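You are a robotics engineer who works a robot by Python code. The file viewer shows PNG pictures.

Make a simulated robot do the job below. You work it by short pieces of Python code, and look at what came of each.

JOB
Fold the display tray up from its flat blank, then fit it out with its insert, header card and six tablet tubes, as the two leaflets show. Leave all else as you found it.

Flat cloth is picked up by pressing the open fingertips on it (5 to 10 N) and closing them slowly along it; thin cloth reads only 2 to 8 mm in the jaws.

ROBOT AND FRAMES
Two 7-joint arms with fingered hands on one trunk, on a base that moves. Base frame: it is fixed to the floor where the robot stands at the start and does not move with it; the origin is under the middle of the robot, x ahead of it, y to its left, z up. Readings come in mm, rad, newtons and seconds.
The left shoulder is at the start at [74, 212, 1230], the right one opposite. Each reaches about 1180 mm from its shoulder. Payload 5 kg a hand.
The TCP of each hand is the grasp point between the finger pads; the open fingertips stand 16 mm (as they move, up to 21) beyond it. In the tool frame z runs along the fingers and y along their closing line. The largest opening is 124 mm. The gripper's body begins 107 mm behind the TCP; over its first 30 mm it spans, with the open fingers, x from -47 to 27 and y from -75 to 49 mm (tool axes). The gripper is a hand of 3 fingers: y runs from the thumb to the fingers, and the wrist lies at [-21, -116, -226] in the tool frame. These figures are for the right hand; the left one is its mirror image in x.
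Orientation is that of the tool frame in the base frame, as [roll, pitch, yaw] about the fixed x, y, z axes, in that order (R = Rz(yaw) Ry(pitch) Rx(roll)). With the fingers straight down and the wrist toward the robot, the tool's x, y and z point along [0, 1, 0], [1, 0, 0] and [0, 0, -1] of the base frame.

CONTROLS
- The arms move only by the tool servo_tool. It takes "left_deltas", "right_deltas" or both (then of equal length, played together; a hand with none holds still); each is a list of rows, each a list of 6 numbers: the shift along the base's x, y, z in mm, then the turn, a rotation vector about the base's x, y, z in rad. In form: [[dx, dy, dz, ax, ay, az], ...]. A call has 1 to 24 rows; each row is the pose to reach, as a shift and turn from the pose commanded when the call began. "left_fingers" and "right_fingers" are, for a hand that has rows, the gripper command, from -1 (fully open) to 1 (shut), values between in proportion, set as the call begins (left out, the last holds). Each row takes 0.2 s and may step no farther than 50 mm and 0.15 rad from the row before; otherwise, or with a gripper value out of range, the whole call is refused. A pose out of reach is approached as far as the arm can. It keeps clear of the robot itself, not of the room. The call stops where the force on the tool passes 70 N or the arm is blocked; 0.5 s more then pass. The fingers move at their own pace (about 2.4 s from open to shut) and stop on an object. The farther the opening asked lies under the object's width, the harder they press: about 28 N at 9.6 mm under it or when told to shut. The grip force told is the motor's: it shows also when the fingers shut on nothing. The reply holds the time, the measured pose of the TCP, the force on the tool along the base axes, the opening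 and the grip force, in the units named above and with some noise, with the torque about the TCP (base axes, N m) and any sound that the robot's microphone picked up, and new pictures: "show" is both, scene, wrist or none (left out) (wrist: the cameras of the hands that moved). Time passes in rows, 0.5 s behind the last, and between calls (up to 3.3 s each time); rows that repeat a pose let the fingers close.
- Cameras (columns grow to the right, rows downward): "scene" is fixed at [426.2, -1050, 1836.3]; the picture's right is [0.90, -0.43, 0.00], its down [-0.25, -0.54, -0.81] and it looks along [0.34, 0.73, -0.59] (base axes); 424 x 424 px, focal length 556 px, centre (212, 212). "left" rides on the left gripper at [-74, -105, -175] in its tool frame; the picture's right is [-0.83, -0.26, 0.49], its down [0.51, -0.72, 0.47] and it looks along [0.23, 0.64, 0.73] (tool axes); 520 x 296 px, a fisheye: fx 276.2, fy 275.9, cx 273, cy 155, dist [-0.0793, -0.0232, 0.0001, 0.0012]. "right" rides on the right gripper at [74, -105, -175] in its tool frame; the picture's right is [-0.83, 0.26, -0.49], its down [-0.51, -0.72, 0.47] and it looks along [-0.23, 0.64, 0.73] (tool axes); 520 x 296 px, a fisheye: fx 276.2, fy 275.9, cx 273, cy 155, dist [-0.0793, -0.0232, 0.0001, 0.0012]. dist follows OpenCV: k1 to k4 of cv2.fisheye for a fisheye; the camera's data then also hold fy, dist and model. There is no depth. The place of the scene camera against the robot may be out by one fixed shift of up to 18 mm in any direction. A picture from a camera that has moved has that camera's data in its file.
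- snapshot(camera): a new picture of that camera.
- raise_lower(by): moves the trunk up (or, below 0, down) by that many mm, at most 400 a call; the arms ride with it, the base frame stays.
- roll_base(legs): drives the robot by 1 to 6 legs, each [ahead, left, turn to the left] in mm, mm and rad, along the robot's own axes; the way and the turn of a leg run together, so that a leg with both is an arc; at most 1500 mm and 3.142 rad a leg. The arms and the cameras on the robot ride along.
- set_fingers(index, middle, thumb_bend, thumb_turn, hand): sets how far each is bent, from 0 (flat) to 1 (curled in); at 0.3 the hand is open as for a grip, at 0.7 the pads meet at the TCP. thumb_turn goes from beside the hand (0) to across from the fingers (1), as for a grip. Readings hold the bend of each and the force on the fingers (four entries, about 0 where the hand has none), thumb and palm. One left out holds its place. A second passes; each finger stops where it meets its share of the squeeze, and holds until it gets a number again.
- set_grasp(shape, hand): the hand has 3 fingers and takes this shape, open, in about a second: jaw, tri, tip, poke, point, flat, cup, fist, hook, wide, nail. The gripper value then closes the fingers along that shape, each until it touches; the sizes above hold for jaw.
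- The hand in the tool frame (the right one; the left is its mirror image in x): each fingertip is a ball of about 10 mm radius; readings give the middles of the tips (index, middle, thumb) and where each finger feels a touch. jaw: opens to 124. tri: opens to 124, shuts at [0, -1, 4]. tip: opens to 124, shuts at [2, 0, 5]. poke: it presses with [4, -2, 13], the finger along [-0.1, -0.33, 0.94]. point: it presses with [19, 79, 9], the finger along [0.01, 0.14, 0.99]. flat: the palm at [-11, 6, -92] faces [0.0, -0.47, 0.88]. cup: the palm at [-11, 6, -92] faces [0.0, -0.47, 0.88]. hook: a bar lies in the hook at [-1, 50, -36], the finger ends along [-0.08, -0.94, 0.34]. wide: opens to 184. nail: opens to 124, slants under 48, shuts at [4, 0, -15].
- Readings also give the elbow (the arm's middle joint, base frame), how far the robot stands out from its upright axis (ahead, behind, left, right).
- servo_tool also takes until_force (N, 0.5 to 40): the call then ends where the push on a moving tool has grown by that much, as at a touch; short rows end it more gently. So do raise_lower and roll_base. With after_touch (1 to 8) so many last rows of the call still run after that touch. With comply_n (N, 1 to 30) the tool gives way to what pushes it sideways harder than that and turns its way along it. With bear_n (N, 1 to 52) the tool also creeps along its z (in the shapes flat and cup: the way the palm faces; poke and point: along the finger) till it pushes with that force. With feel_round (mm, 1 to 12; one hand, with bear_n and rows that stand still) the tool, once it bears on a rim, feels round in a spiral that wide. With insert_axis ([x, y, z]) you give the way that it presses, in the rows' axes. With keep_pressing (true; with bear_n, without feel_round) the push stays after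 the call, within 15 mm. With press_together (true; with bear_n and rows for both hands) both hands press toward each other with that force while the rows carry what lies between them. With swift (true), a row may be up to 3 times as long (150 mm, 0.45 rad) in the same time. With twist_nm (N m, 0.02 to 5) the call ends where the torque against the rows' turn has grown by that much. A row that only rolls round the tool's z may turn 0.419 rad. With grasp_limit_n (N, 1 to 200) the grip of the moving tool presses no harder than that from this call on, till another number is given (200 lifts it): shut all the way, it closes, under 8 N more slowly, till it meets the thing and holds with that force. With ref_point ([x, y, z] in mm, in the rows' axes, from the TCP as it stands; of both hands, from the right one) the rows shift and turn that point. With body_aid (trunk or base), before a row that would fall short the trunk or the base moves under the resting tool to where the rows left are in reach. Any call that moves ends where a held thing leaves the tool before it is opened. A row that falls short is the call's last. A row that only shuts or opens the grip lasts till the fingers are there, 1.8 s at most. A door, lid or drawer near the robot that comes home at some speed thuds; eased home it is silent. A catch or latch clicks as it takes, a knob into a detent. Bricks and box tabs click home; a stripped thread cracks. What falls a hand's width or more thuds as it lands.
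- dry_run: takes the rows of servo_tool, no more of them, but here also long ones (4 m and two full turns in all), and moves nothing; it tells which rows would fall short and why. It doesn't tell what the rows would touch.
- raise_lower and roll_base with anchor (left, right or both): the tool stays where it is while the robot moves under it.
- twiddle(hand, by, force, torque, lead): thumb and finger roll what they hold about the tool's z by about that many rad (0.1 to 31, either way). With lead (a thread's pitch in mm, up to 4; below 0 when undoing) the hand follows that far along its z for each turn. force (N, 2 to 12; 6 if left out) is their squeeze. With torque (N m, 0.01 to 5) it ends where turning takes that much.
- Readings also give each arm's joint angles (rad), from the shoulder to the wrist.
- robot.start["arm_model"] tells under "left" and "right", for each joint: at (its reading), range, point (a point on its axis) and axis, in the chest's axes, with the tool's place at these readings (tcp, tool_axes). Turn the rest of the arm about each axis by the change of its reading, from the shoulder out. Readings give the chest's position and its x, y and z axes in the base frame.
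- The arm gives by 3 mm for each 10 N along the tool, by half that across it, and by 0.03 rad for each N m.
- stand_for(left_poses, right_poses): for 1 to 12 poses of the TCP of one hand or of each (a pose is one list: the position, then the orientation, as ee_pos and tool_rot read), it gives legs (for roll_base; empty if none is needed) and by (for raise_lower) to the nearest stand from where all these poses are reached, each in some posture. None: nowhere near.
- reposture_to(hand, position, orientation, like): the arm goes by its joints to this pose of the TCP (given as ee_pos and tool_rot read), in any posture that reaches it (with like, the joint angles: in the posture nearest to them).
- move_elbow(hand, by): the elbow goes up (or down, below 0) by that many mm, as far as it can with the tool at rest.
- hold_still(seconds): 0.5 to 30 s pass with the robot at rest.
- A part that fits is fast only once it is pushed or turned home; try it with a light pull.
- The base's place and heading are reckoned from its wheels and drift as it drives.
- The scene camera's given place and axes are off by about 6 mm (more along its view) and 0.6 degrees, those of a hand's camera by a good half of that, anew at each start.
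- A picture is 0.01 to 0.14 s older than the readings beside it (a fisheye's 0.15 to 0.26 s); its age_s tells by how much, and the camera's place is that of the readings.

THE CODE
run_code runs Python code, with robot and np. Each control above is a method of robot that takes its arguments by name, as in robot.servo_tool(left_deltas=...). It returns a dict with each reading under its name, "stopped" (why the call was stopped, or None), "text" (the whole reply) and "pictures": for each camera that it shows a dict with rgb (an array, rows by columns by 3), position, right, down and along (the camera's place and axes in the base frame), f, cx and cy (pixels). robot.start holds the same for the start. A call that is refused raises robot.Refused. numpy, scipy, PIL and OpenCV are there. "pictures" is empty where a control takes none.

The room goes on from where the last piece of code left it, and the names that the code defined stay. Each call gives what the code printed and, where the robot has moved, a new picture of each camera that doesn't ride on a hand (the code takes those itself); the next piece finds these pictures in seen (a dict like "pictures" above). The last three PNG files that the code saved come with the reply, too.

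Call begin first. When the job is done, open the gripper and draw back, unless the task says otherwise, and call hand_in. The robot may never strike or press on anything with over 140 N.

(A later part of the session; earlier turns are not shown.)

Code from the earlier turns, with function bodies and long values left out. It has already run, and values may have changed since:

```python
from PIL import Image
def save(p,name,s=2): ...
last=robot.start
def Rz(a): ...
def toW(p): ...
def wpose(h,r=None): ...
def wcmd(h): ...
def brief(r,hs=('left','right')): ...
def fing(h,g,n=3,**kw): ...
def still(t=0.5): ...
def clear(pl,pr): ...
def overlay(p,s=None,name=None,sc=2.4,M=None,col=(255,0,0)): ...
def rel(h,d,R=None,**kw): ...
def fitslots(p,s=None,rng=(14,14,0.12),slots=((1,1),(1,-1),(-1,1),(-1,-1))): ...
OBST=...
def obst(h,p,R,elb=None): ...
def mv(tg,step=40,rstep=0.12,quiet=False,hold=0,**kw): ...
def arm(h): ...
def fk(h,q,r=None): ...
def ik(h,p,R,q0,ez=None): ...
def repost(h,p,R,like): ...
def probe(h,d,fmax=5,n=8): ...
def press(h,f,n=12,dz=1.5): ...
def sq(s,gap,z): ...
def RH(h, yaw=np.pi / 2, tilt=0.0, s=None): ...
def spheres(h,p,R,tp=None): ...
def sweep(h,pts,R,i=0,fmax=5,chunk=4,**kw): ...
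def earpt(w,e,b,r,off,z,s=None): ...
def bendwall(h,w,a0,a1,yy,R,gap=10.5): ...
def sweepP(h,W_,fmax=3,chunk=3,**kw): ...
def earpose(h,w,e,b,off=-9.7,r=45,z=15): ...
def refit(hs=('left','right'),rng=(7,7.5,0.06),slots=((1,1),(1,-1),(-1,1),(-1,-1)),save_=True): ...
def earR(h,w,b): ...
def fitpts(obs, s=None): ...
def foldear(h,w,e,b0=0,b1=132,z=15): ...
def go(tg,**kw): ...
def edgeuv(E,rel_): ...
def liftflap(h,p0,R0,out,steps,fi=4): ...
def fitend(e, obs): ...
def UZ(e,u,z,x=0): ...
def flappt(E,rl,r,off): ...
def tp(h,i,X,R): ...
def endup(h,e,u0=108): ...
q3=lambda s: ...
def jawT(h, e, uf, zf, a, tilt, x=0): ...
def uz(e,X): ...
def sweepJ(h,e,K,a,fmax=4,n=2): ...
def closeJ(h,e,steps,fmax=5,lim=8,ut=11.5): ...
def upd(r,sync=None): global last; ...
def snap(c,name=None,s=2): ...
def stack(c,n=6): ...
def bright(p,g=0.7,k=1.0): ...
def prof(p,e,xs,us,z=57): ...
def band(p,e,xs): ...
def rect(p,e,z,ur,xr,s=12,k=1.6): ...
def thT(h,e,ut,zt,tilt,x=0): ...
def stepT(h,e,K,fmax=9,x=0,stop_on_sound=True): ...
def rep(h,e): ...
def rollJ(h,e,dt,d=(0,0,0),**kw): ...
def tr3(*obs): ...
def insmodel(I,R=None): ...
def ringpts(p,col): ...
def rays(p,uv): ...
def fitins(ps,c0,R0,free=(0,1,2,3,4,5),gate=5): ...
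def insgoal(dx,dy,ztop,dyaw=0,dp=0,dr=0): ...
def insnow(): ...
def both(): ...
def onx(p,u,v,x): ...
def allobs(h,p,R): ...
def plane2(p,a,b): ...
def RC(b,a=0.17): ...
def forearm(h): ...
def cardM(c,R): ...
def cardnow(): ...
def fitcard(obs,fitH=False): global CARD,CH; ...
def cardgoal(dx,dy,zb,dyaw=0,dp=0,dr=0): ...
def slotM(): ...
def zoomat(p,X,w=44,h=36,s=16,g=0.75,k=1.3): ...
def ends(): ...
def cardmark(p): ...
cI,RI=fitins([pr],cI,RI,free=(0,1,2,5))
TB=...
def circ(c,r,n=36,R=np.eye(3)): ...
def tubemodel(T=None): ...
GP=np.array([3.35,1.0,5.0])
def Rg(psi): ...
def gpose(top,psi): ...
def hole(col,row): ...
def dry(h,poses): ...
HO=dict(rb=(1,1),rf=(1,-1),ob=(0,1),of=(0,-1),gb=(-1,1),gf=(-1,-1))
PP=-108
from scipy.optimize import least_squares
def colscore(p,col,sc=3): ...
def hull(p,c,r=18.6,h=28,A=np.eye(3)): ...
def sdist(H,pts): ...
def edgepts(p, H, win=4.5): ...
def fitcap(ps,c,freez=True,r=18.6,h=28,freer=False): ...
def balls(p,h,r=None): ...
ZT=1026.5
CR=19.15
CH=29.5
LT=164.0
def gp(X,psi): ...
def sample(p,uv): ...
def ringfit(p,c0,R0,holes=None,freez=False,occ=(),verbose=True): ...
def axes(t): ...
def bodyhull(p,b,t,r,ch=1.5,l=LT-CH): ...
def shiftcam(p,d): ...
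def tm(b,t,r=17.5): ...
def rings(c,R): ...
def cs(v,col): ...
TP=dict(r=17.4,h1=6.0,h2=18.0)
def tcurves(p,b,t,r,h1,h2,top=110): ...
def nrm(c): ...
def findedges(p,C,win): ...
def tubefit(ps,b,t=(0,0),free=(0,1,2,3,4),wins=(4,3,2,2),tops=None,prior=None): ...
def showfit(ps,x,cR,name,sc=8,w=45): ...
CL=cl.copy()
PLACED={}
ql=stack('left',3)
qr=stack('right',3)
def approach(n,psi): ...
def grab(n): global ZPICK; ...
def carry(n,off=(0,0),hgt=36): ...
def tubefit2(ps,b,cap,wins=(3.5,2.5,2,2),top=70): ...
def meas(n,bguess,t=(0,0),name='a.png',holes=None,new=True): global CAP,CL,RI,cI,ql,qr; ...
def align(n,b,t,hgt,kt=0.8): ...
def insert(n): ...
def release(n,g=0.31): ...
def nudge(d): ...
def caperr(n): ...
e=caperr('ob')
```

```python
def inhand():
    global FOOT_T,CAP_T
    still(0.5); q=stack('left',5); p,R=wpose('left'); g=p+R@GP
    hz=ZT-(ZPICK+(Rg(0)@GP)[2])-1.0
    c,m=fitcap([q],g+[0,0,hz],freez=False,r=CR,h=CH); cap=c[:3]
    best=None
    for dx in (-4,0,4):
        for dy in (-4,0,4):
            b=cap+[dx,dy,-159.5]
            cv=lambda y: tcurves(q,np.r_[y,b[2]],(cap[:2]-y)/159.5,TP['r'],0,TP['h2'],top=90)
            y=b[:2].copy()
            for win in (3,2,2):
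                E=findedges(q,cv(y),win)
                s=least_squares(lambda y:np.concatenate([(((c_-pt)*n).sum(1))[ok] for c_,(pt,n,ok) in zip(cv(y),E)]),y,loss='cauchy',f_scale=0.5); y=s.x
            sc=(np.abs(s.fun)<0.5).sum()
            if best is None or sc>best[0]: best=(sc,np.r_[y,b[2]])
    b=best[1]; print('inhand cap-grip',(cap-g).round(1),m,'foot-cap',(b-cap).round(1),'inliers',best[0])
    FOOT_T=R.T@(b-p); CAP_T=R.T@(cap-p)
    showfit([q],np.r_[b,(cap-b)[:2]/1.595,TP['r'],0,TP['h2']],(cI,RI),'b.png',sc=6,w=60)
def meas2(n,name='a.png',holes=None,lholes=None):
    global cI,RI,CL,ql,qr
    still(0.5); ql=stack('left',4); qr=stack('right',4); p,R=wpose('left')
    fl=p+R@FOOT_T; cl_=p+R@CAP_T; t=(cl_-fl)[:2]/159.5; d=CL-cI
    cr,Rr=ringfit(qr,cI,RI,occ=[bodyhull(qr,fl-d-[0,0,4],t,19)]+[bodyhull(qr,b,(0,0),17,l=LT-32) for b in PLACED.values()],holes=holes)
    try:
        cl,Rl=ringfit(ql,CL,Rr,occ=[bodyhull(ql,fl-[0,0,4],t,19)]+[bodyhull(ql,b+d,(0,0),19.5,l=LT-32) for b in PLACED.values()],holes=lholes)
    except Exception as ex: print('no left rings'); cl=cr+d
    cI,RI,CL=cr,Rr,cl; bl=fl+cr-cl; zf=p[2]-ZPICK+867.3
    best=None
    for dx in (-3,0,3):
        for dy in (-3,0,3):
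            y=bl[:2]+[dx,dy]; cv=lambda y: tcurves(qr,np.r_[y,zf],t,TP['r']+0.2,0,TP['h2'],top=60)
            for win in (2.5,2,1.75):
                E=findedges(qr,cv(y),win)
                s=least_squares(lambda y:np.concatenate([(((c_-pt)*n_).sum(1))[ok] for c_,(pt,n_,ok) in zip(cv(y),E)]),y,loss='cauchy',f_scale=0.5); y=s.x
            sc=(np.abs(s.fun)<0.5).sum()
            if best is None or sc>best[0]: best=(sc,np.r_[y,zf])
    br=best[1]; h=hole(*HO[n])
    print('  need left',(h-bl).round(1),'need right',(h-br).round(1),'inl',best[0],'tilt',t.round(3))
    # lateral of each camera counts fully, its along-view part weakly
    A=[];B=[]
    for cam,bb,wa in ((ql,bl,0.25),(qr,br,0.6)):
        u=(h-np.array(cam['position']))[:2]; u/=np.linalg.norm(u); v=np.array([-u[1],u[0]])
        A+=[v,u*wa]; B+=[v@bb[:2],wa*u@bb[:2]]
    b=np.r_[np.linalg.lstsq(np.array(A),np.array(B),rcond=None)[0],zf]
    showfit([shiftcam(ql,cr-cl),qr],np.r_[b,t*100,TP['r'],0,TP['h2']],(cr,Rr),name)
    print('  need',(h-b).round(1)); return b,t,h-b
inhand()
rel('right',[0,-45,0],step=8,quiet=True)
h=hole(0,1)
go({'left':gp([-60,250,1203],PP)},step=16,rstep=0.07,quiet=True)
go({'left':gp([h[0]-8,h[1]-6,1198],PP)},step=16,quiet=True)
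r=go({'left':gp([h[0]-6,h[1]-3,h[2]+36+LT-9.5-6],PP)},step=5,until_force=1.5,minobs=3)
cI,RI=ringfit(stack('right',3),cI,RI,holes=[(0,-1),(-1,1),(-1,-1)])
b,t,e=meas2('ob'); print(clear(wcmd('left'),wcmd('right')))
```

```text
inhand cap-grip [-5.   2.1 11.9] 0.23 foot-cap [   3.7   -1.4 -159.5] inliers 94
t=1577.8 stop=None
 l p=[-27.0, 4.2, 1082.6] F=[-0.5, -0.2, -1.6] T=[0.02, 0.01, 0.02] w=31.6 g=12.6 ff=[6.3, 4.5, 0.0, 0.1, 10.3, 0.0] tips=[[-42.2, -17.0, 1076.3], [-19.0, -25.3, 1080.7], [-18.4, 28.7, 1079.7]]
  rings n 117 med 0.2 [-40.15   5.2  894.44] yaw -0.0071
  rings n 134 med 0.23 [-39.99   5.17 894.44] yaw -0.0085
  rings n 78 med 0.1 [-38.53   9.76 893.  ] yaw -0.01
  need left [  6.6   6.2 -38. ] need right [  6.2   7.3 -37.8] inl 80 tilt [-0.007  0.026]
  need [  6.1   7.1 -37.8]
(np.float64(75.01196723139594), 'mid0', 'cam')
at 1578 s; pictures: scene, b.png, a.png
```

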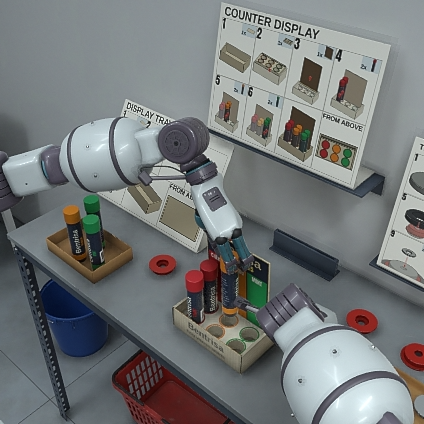

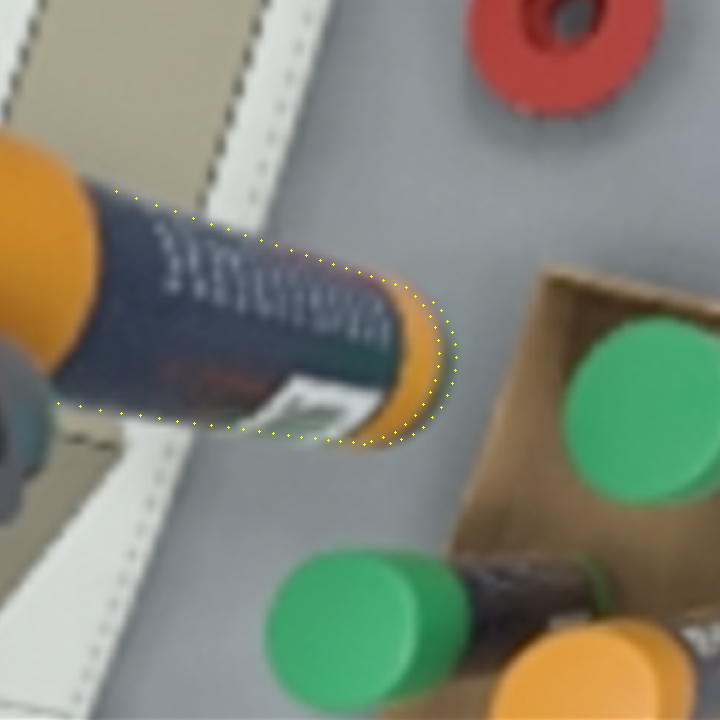

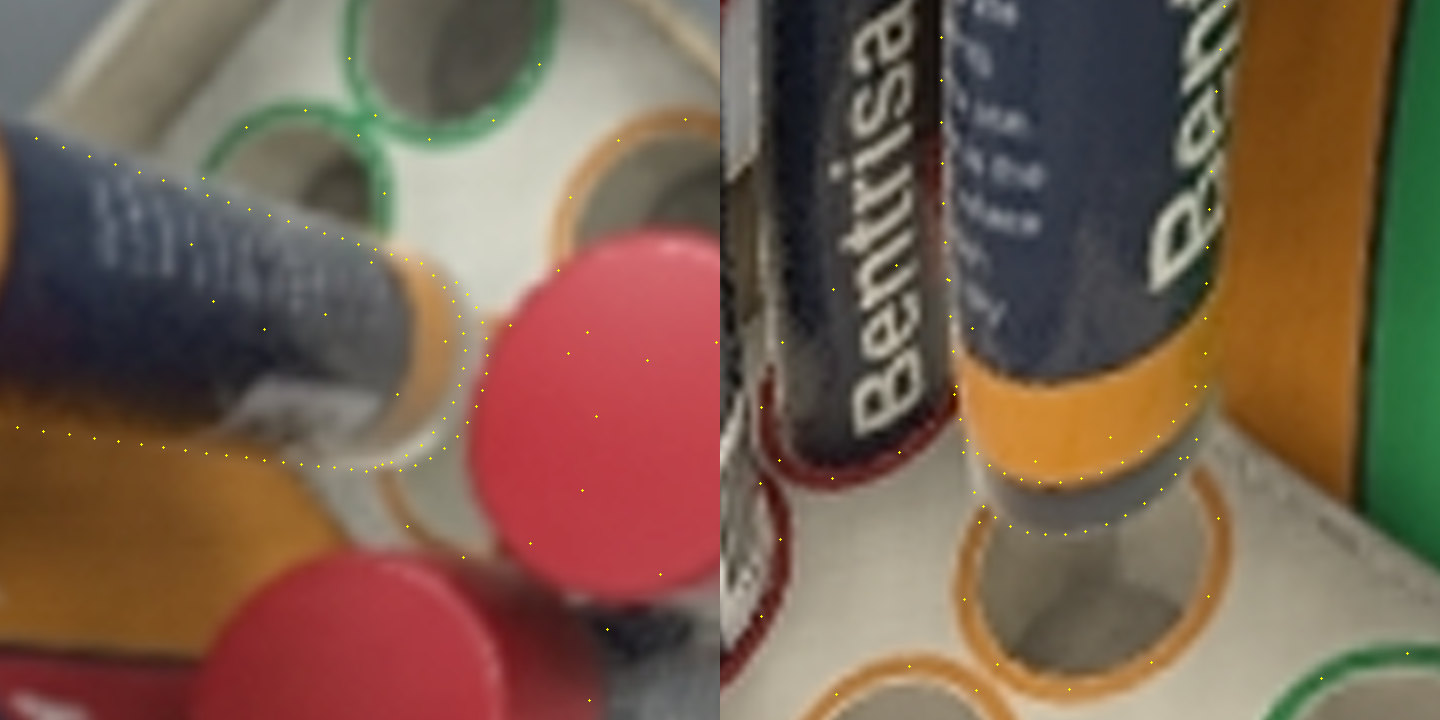

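```python
OBST['header']=([11.5,-80,860],[18,92,1099])
p,R=wcmd('left'); g=p+R@GP; Q=Rz(np.radians(-10)); pn=g+Q@(p-g)
print(obst('left',pn+[6,7,-66],Q@R))
go({'left':(pn,Q@R)},step=3,rstep=0.03,quiet=True,minobs=3)
b,t,e=meas2('ob')
b,t=align('ob',b+[0,-1,0],t,14,kt=0.6)
b,t,e=meas2('ob'); brief(last,['left']); print(obst('left',wcmd('left')[0]-[0,0,42],wcmd('left')[1]))
```

```text
(2.1986463422274625, 'th', 'header')
  rings n 136 med 0.22 [-40.11   5.2  894.44] yaw -0.0083
  rings n 36 med 0.07 [-38.69   9.87 893.  ] yaw -0.0101
  need left [  8.    5.8 -39.1] need right [  8.6   7.8 -38.9] inl 84 tilt [0.004 0.026]
  need [  7.9   7.1 -38.9]
  rings n 131 med 0.22 [-40.04   4.96 894.44] yaw -0.0087
  rings n 48 med 0.07 [-37.44   9.05 893.  ] yaw -0.0127
  need left [ -0.2  -4.  -14.5] need right [ -0.5  -2.  -14.3] inl 85 tilt [-0.001  0.005]
  need [ -0.7  -2.3 -14.3]
t=1583.1 stop=None
 l p=[-18.8, 11.3, 1059.2] F=[0.2, 0.2, -1.6] T=[-0.02, 0.01, -0.04] w=31.6 g=13.0 ff=[6.4, 4.6, 0.0, 0.0, 10.3, 0.1] tips=[[-37.5, -6.8, 1052.5], [-16.0, -19.1, 1056.6], [-6.2, 34.0, 1056.8]]
(0.9003250527287605, 'th', 'header')
at 1583 s; pictures: scene, a.png
```

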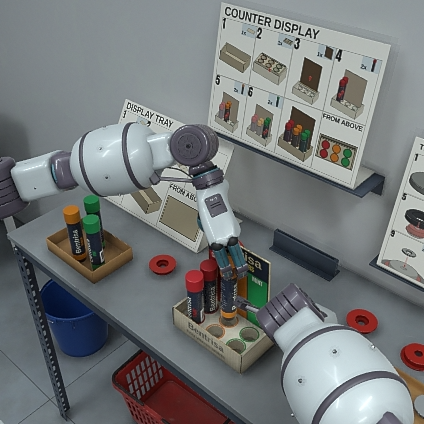

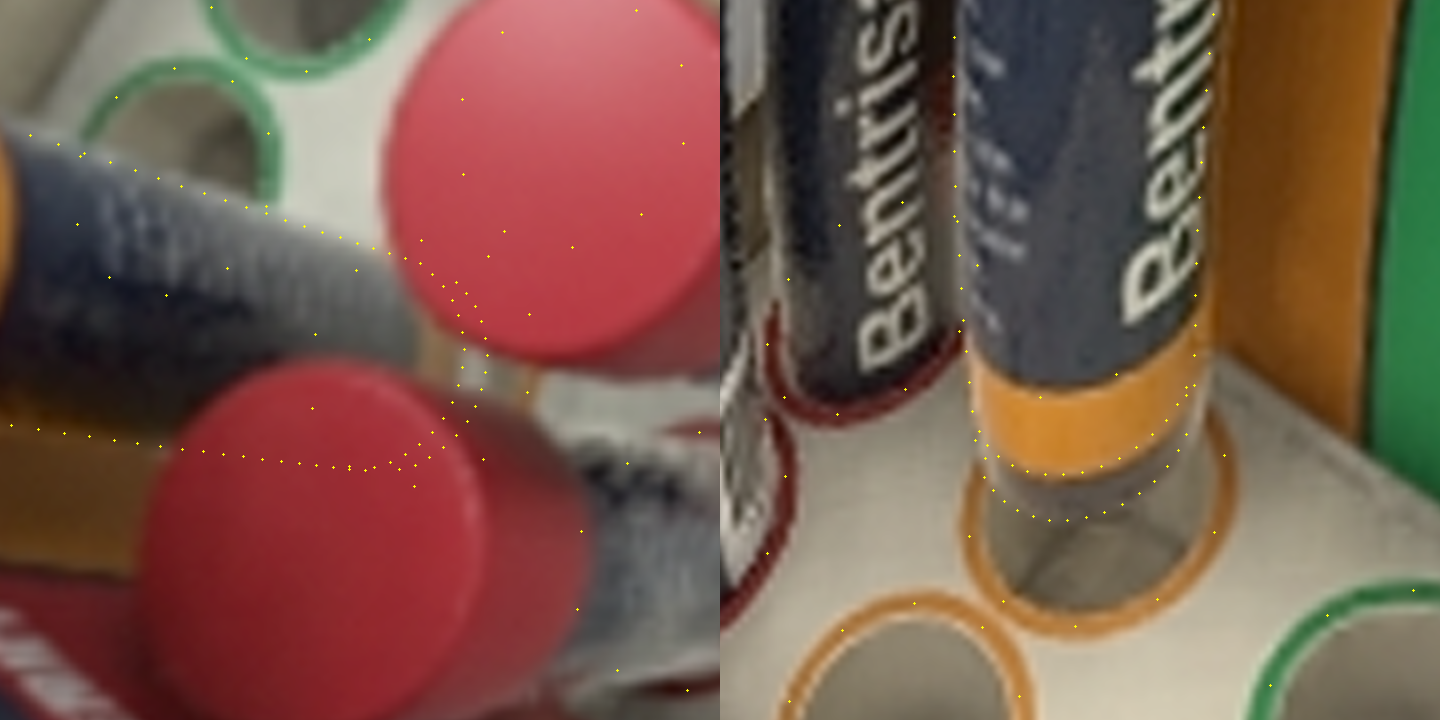

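```python
p,R=wcmd('left'); g=p+R@GP; Q=Rz(np.radians(4)); pn=g+Q@(p-g)+[-0.8,-0.5,-4]
go({'left':(pn,Q@R)},step=2,rstep=0.02,quiet=True,minobs=1,until_force=1.5)
b,t,e=meas2('ob'); brief(last,['left']); print(obst('left',wcmd('left')[0]-[0,0,38],wcmd('left')[1]))
s=snap('scene'); Image.fromarray(zoomat(s,[-10,20,1050],w=90,h=110,s=8,g=1,k=1)).save('b.png')
```

```text
rings n 131 med 0.22 [-40.07   5.07 894.44] yaw -0.008
  rings n 49 med 0.1 [-37.1   10.07 893.  ] yaw -0.0104
  need left [  1.9  -2.5 -10.2] need right [ -0.1  -1.1 -10. ] inl 65 tilt [-0.002  0.008]
  need [  0.7  -0.7 -10. ]
t=1584.8 stop=None
 l p=[-20.6, 10.9, 1054.9] F=[-1.0, -0.3, -1.2] T=[0.01, 0.03, 0.0] w=31.6 g=12.7 ff=[6.3, 4.5, 0.1, 0.1, 10.4, 0.0] tips=[[-38.0, -8.4, 1048.3], [-15.8, -19.2, 1052.4], [-9.5, 34.4, 1052.5]]
(5.478357066710146, 'th', 'header')
at 1585 s; pictures: scene, a.png, b.png
```

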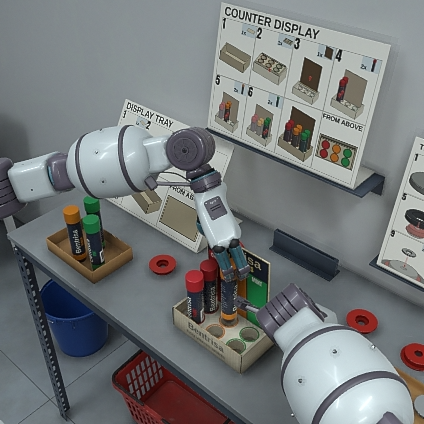

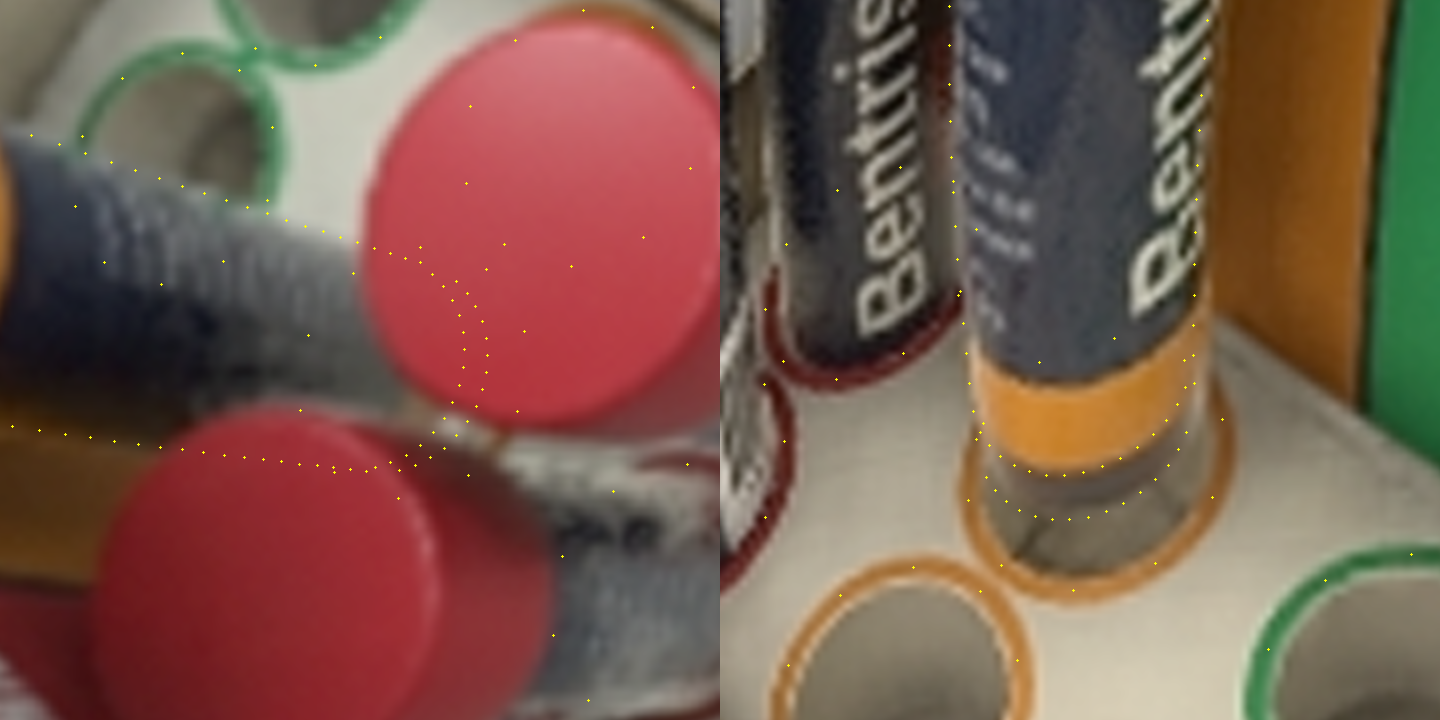

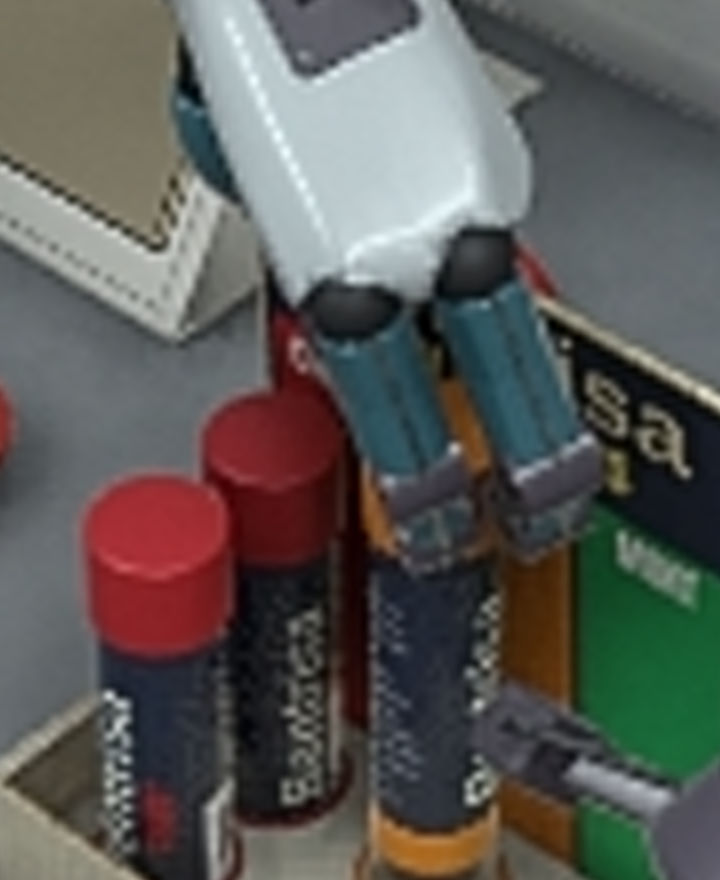

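```python
r=rel('left',[0,0,-18],step=1.5,until_force=2.0,minobs=1)
save(stack('left',2),'b.png',2)
if not r['stopped']: sh=insert('ob')
save(stack('left',3),'a.png',3)
ringfit(stack('right',3),cI,RI,holes=[(0,-1),(-1,1),(-1,-1)])
```

```text
t=1587.6 stop=None
 l p=[-20.1, 10.2, 1035.4] F=[0.5, 0.9, -1.6] T=[0.02, 0.01, 0.01] w=31.4 g=12.9 ff=[6.3, 4.9, 0.0, 0.0, 10.8, 0.0] tips=[[-37.5, -9.1, 1028.8], [-16.1, -20.4, 1033.9], [-9.7, 33.8, 1032.1]]
  [msg] 1591.3 stopped in row 16 (left hand): the force on the tool changed by as much as was asked; the commanded pose now lies on the row's line, as far along as the tool got
  >> stopped in row 16 (left hand): the force on the tool changed by as much as was asked; the commanded pose now lies on the row's line, as far along as the tool got
t=1592.3 stop=None
 l p=[-20.6, 10.1, 1016.1] F=[-0.1, -0.3, 0.4] T=[0.06, 0.04, 0.01] w=31.4 g=12.8 ff=[6.3, 5.7, 0.0, 0.0, 11.2, 0.0] tips=[[-37.8, -8.0, 1008.4], [-16.9, -20.0, 1014.5], [-8.5, 34.9, 1012.8]]
depth short by -0.3
  rings n 117 med 0.18 [-39.95   5.2  894.44] yaw -0.0068
at 1592 s; pictures: scene, b.png, c.png, a.png
```

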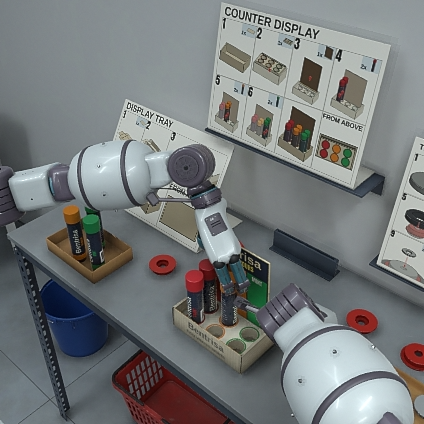

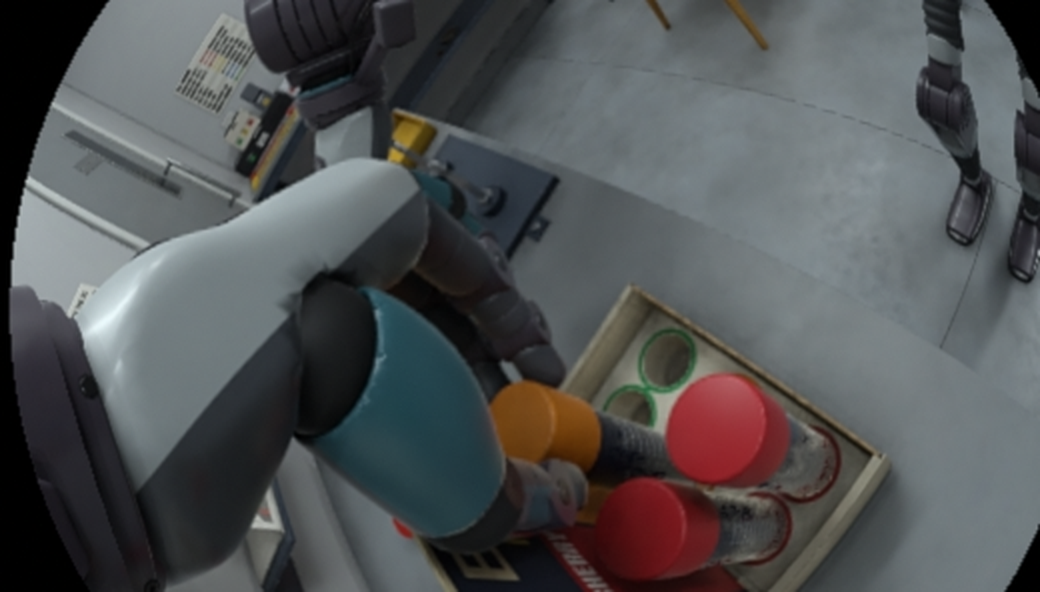

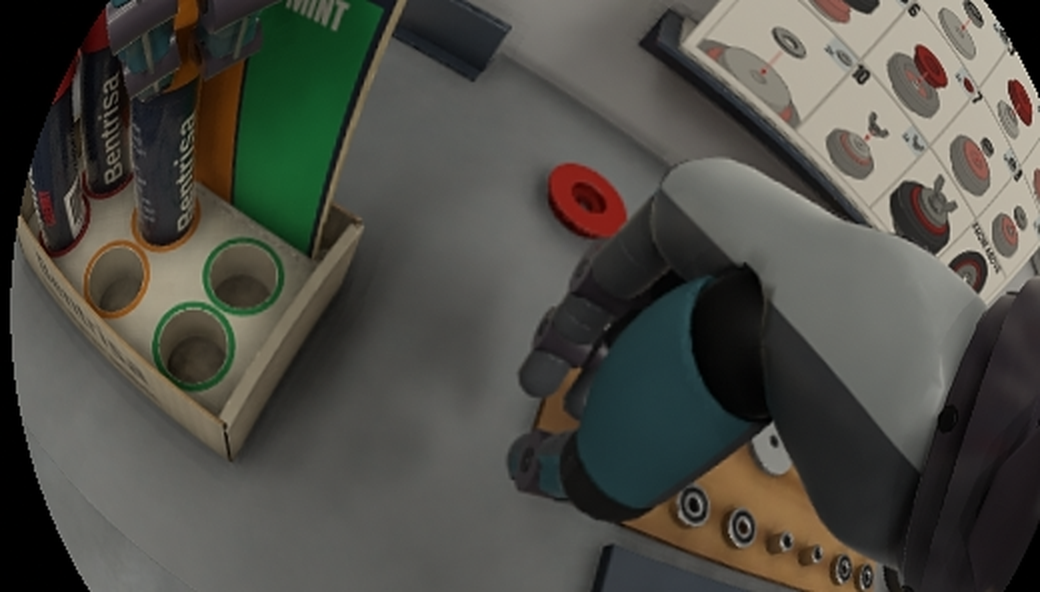

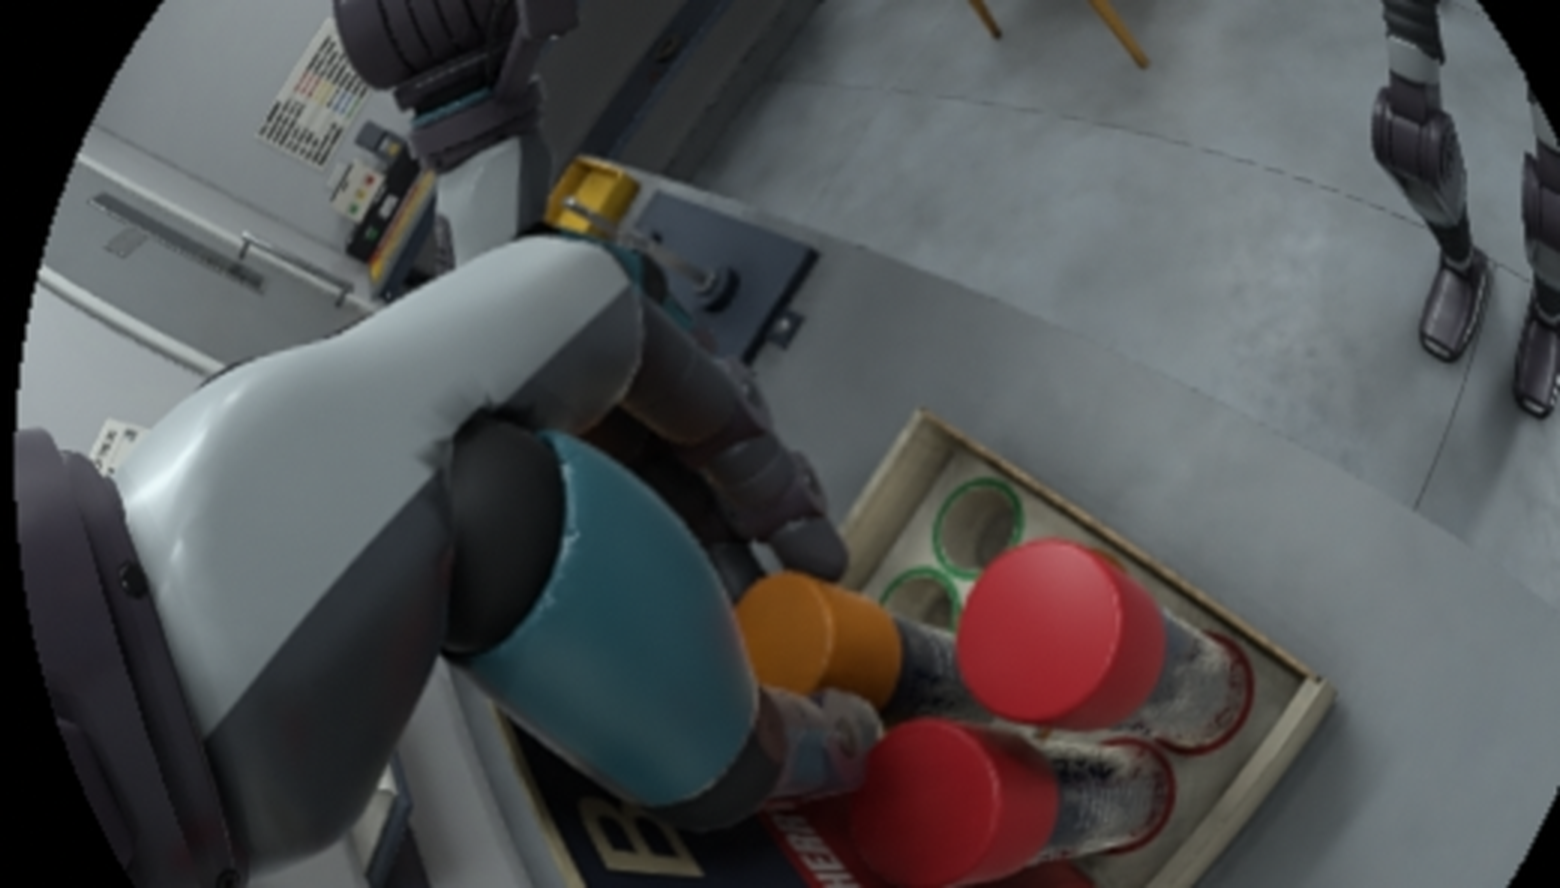

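```python
def release(n,g=0.35):
    fing('left',g,5); r=still(0.7); brief(r,['left'])
    ff=r['left_finger forces']
    if max(ff[0],ff[1])>0.8: print('still gripping'); return False
    r=rel('left',[0,0,26],step=2,until_force=2.0,minobs=1,quiet=True)
    if r['stopped']: brief(r,['left']); return False
    rel('left',[-8,0,94],step=12,quiet=True,minobs=1)
    PLACED[n]=hole(*HO[n]); still(0.5)
    save(stack('left',3),'b.png',2); save(stack('right',3),'c.png',2); return True
def approach(n,psi):
    ob=OBST.pop('tubes',None)
    try:
        go({'left':gp([-60,250,1150],PP)},step=22,quiet=True)
        go({'left':gp([TB[n][0],TB[n][1],1110],psi)},step=20,rstep=0.09,quiet=True)
        fing('left',0.2,3,grasp_limit_n=10)
        go({'left':gpose(TB[n]+[0,0,36],psi)},step=10,quiet=True); still(0.5)
        q=stack('left',4); c,m=fitcap([q],TB[n],freez=False,r=CR,h=CH); TB[n]=c[:3]; e=caperr(n)
        if 1.5<np.linalg.norm(e)<8: rel('left',e*0.6+[0,0,-6],step=2,quiet=True); still(0.5); e=caperr(n)
        q=stack('left',2); overlay(q,name='a.png',M={n:circ(c[:3],CR),**balls(q,'left')},sc=2.4,col=(255,255,255))
        brief(last,['left']); arm('left')
    finally:
        if ob: OBST['tubes']=ob
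if release('ob'): approach('of',-120)
```

```text
t=1595.0 stop=None
 l p=[-20.6, 10.1, 1016.1] F=[0.1, 0.5, 0.0] T=[0.02, 0.0, 0.0] w=39.4 g=0.1 ff=[0.0, 0.1, 0.0, 0.1, 0.0, 0.0] tips=[[-39.2, -12.7, 1008.7], [-17.8, -23.5, 1014.1], [-7.6, 38.3, 1012.9]]
cap [ -95.21  456.84 1026.5 ] 0.44 grip [ -96.6  455.7 1050. ] err [1.4 1.2 0. ] tool [ 0.7 -1.7  0.1]
cap [ -96.79  456.56 1026.5 ] 0.25 grip [ -97.2  455.2 1045.4] err [0.4 1.3 0. ] tool [-0.3 -1.3 -0.1]
t=1611.1 stop=None
 l p=[-100.4, 458.3, 1049.5] F=[0.3, -0.8, -0.1] T=[-0.01, -0.02, -0.02] w=47.7 g=0.0 ff=[0.0, 0.1, 0.0, 0.1, 0.1, 0.0] tips=[[-122.7, 432.0, 1042.3], [-103.3, 420.5, 1047.7], [-81.9, 488.7, 1045.8]]
left [1.578, 1.236, -0.962, 1.587, 2.112, -1.679, -1.765] [-498.  668. 1195.] (242.69179900464522, 'tip2', 'tent1')
at 1611 s; pictures: scene, b.png, c.png, a.png
```

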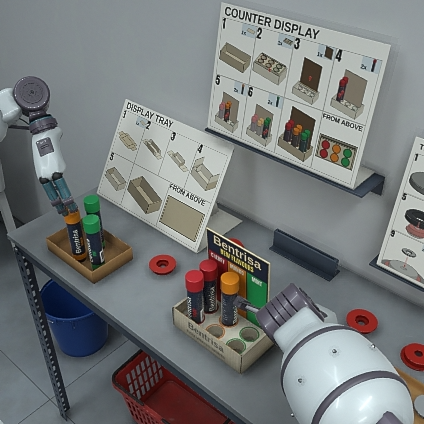

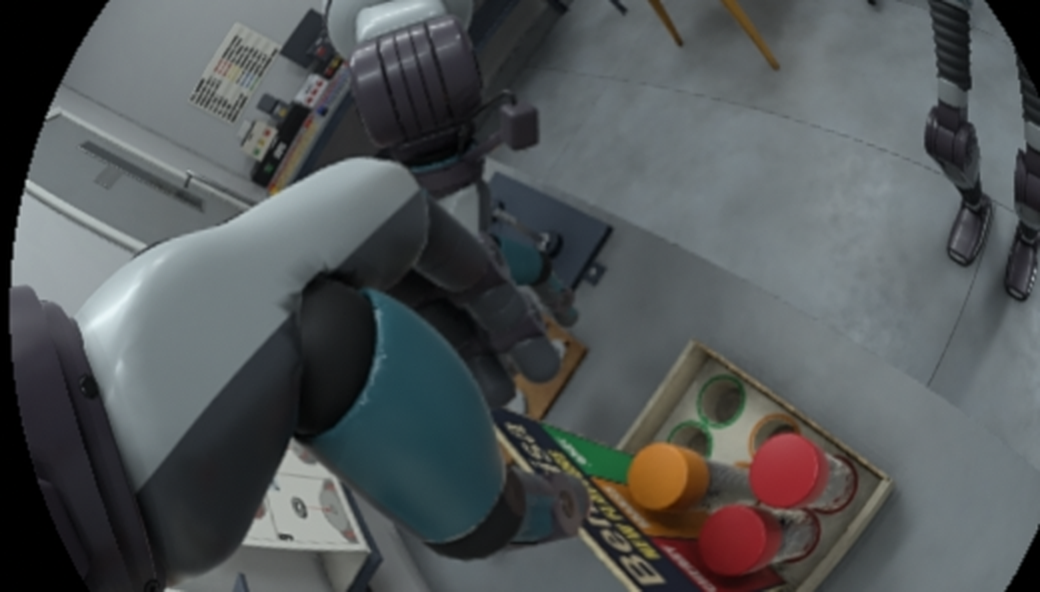

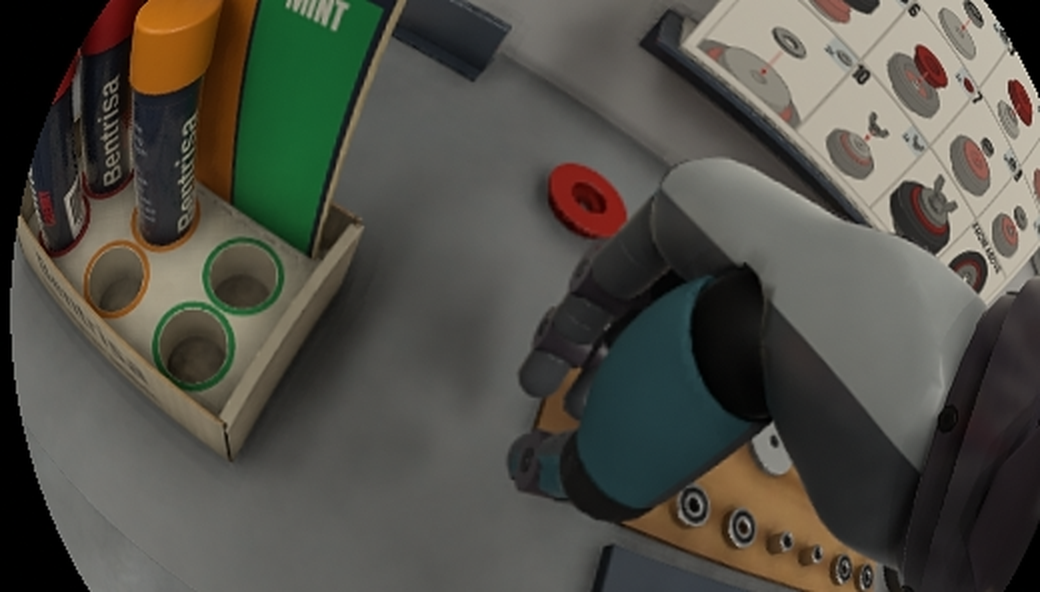

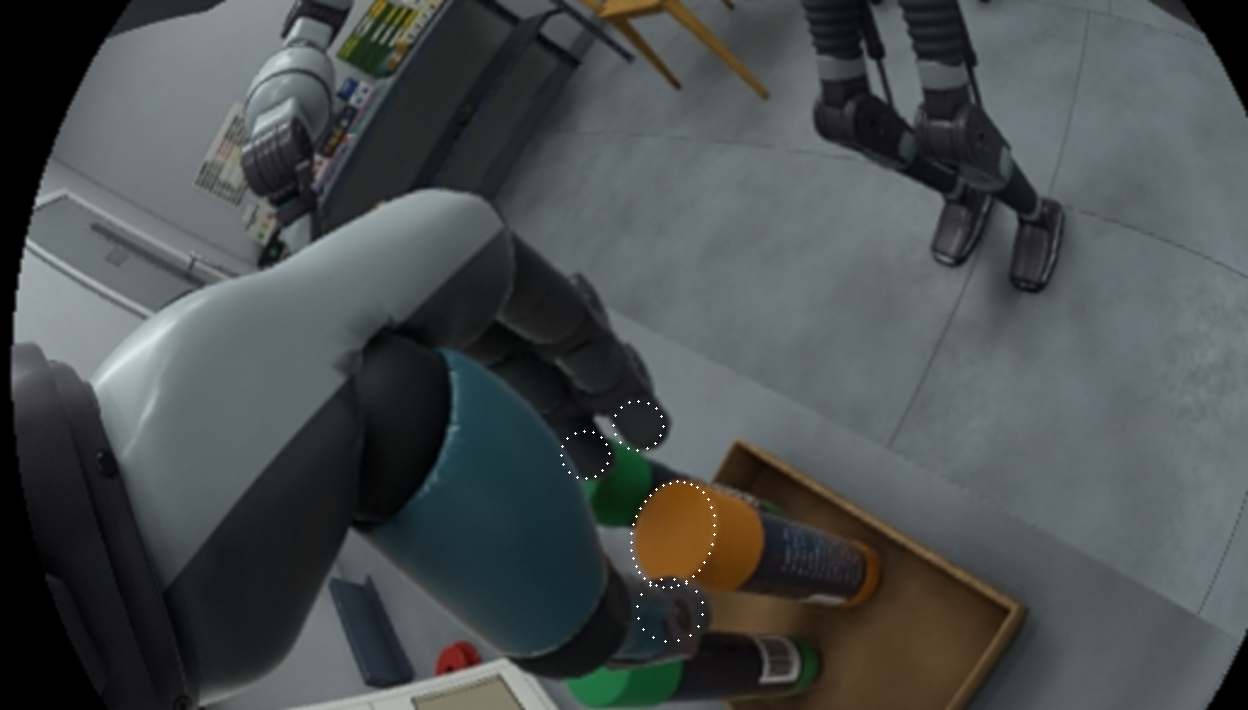

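```python
ob=OBST.pop('tubes')
try:
    go({'left':gpose(TB['of']+[0,0,30],-130)},step=4,rstep=0.04,quiet=True); still(0.5); e=caperr('of'); brief(last,['left']); arm('left')
finally: OBST['tubes']=ob
if np.linalg.norm(e)>2.2: nudge(e*0.5+[0,0,-4]); e=caperr('of')
if np.linalg.norm(e)<3: print(grab('of'))
```

```text
cap [ -94.98  456.3  1026.5 ] 0.28 grip [ -97.1  456.2 1045. ] err [2.2 0.1 0. ] tool [ 1.5 -1.5  0.4]
t=1613.0 stop=None
 l p=[-99.8, 459.8, 1049.1] F=[-0.1, -0.6, -0.5] T=[0.02, -0.04, 0.0] w=47.7 g=0.0 ff=[0.1, 0.0, 0.1, 0.0, 0.0, 0.0] tips=[[-126.3, 437.9, 1041.8], [-109.3, 423.1, 1047.1], [-76.2, 486.4, 1045.5]]
left [1.595, 1.183, -0.96, 1.534, 2.096, -1.81, -1.895] [-472.  653. 1190.] (236.84365054249722, 'tip2', 'tent1')
t=1615.6 stop=None
 l p=[-98.8, 459.9, 1019.1] F=[-0.5, 0.4, -0.7] T=[-0.0, -0.01, 0.02] w=47.7 g=0.2 ff=[0.0, 0.0, 0.0, 0.0, 0.0, 0.0] tips=[[-125.3, 438.0, 1011.8], [-108.3, 423.2, 1017.1], [-75.2, 486.5, 1015.5]]
t=1619.8 stop=None
 l p=[-98.9, 459.8, 1019.0] F=[-0.3, -0.5, -0.2] T=[-0.02, 0.03, -0.01] w=30.3 g=13.0 ff=[6.4, 5.7, 0.0, 0.0, 11.6, 0.0] tips=[[-118.9, 447.0, 1013.1], [-103.1, 428.8, 1017.4], [-81.7, 478.8, 1016.2]]
t=1622.2 stop=None
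 l p=[-98.5, 461.3, 1033.1] F=[-0.0, 1.0, -2.3] T=[-0.02, -0.0, -0.01] w=30.3 g=13.0 ff=[6.2, 5.8, 0.1, 0.1, 11.6, 0.0] tips=[[-118.5, 448.4, 1027.2], [-102.8, 430.3, 1031.5], [-81.3, 480.3, 1030.3]]
t=1626.4 stop=None
 l p=[-98.4, 460.8, 1204.2] F=[-0.8, -0.0, -1.4] T=[0.04, 0.04, -0.01] w=30.3 g=13.1 ff=[6.3, 5.7, 0.0, 0.1, 11.7, 0.1] tips=[[-118.5, 448.0, 1198.4], [-102.7, 429.8, 1202.6], [-81.3, 479.8, 1201.4]]
True
at 1627 s; pictures: scene, a.png, b.png
```

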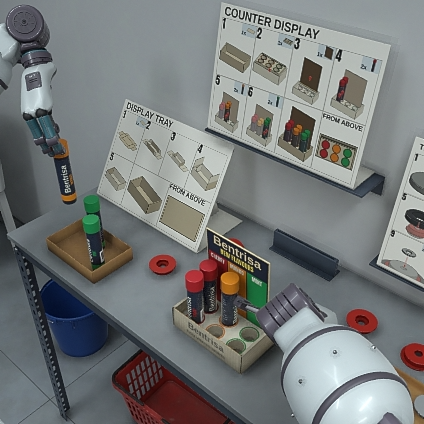

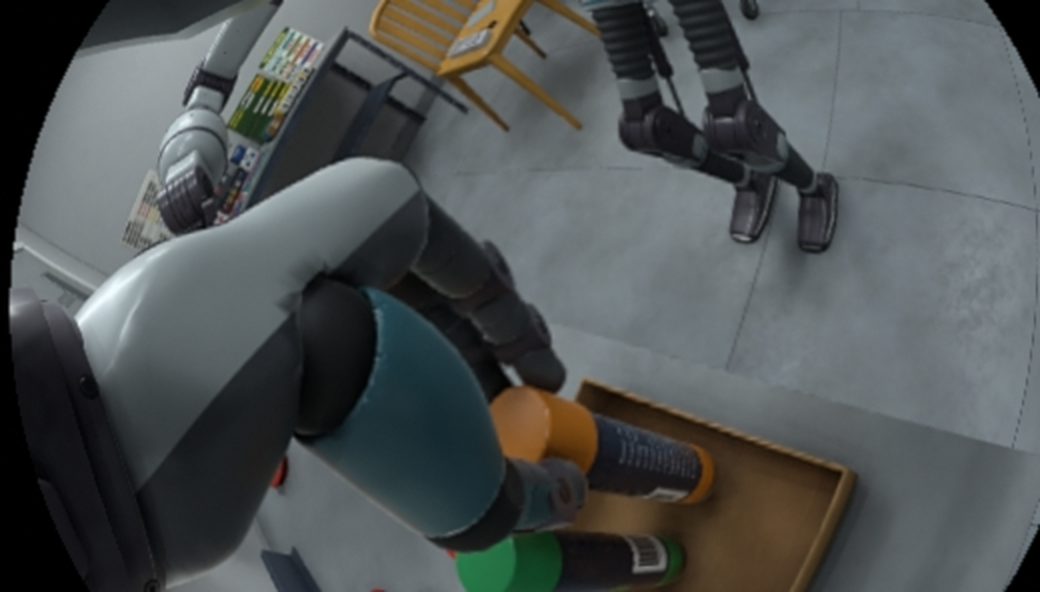

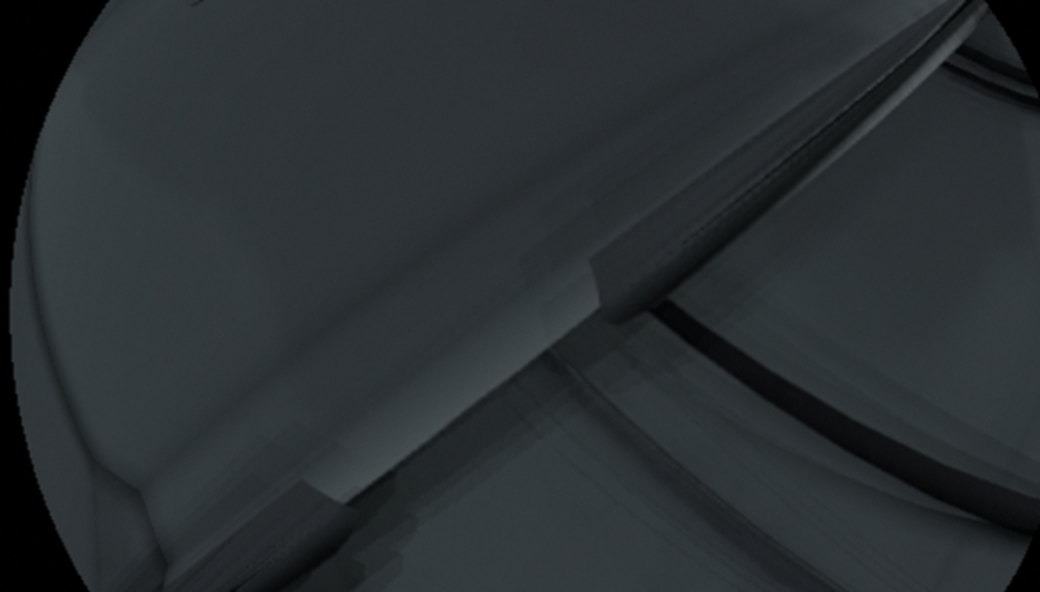

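```python
def camgap():
    p,R=wpose('left'); w=p+R@np.array([21,-116,-226.]); e=toW(last['left_elbow']); c=p+R@np.array([-74,-105,-175.]); u=(e-w)/np.linalg.norm(e-w)
    s=(c-w)@u; return round(s),round(np.linalg.norm(c-w-s*u))
arm('left'); print('cam along/off forearm axis',camgap()); print(last['text'][:1500])
g=wcmd('left')[0]+wcmd('left')[1]@GP
go({'left':gp(g,-95)},step=8,rstep=0.05,quiet=True); still(0.5)
arm('left'); print('cam along/off forearm axis',camgap()); brief(last,['left'])
save(stack('left',2),'a.png',2)
```

```text
left [1.854, 1.124, -0.929, 1.461, 2.185, -2.014, -1.714] [-437.  642. 1231.] (155.75682369005835, 'tip0', 'tubes')
cam along/off forearm axis (100, 42)
time: 1626.9
left_ee_pos: [567.8, 115.2, 1203.9]
left_tool_rot: [-3.139, -0.221, -0.313]
left_ft_force: [0.6, 0.5, -1.5]
left_mean force: [0.34, -0.12, -1.44]
left_ft_torque: [0.03, 0.0, -0.04]
left_gripper_width: 29.9
left_grasp_force: 13.1
left_shape: jaw
left_bend: [0.62, 0.6, 0.6, 1.0]
left_finger forces: [5.5, 5.5, 0.0, 0.0, 11.1, 0.1]
left_fingertips: [[-7.7, 22.0, 5.9], [16.2, 26.3, 4.7], [0.5, -25.3, 3.8]]
left_touch: [[-3.2, 16.8, 6.6], [13.7, 19.0, 4.1], [3.1, -17.6, 4.0]]
left_joint angles: [1.854, 1.124, -0.929, 1.461, 2.185, -2.014, -1.714]
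left_elbow: [186.0, 155.7, 1231.0]
right_ee_pos: [883.6, -474.3, 945.1]
right_tool_rot: [-3.139, -0.001, 1.958]
right_ft_force: [1.0, 0.0, -0.8]
right_mean force: [0.16, 0.0, 0.01]
right_ft_torque: [-0.01, -0.02, 0.04]
right_gripper_width: 18.4
right_grasp_force: 0.0
right_shape: jaw
right_bend: [0.65, 0.65, 0.64, 1.0]
right_finger forces: [0.0, 0.0, 0.1, 0.0, 0.1, 0.1]
right_fingertips: [[8.6, 18.1, 5.6], [-14.5, 18.3, 4.7], [-0.2, -18.8, 2.5]]
right_joint angles: [2.018, 1.011, -1.745, 2.059, 0.869, -1.136, 1.237]
right_elbow: [693.4, -963.8, 1242.6]
trunk travel left (down, up): [-448.0, 116.0]
robot x, y, heading: [138.2, -542.0, 0.382]
stands out: [783.0, 260.0, 719.0, 681.0]
chest position: [188.7, -523.0, 1259.8]
chest axes: [[0.8327, 0.3353, -0.4406], [-0.3735, 0.9276, 0.0], [0.4087, 0.1646, 0.8977]]
stops so far: 1, the hardest at 138 N
left [1.805, 1.285, -0.913, 1.651, 2.108, -1.62, -1.243] [-508.  674. 1240.] (155.75682369005835, 'tip0', 'tubes')
cam along/off forearm axis (101, 38)
t=1630.3 stop=None
 l p=[-100.3, 458.0, 1204.9] F=[-1.2, 0.6, -1.4] T=[0.0, -0.02, -0.05] w=29.8 g=12.9 ff=[5.6, 5.8, 0.0, 0.0, 11.1, 0.0] tips=[[-108.4, 436.6, 1197.5], [-85.8, 430.4, 1203.9], [-96.9, 483.1, 1201.3]]
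at 1630 s; pictures: scene, a.png
```

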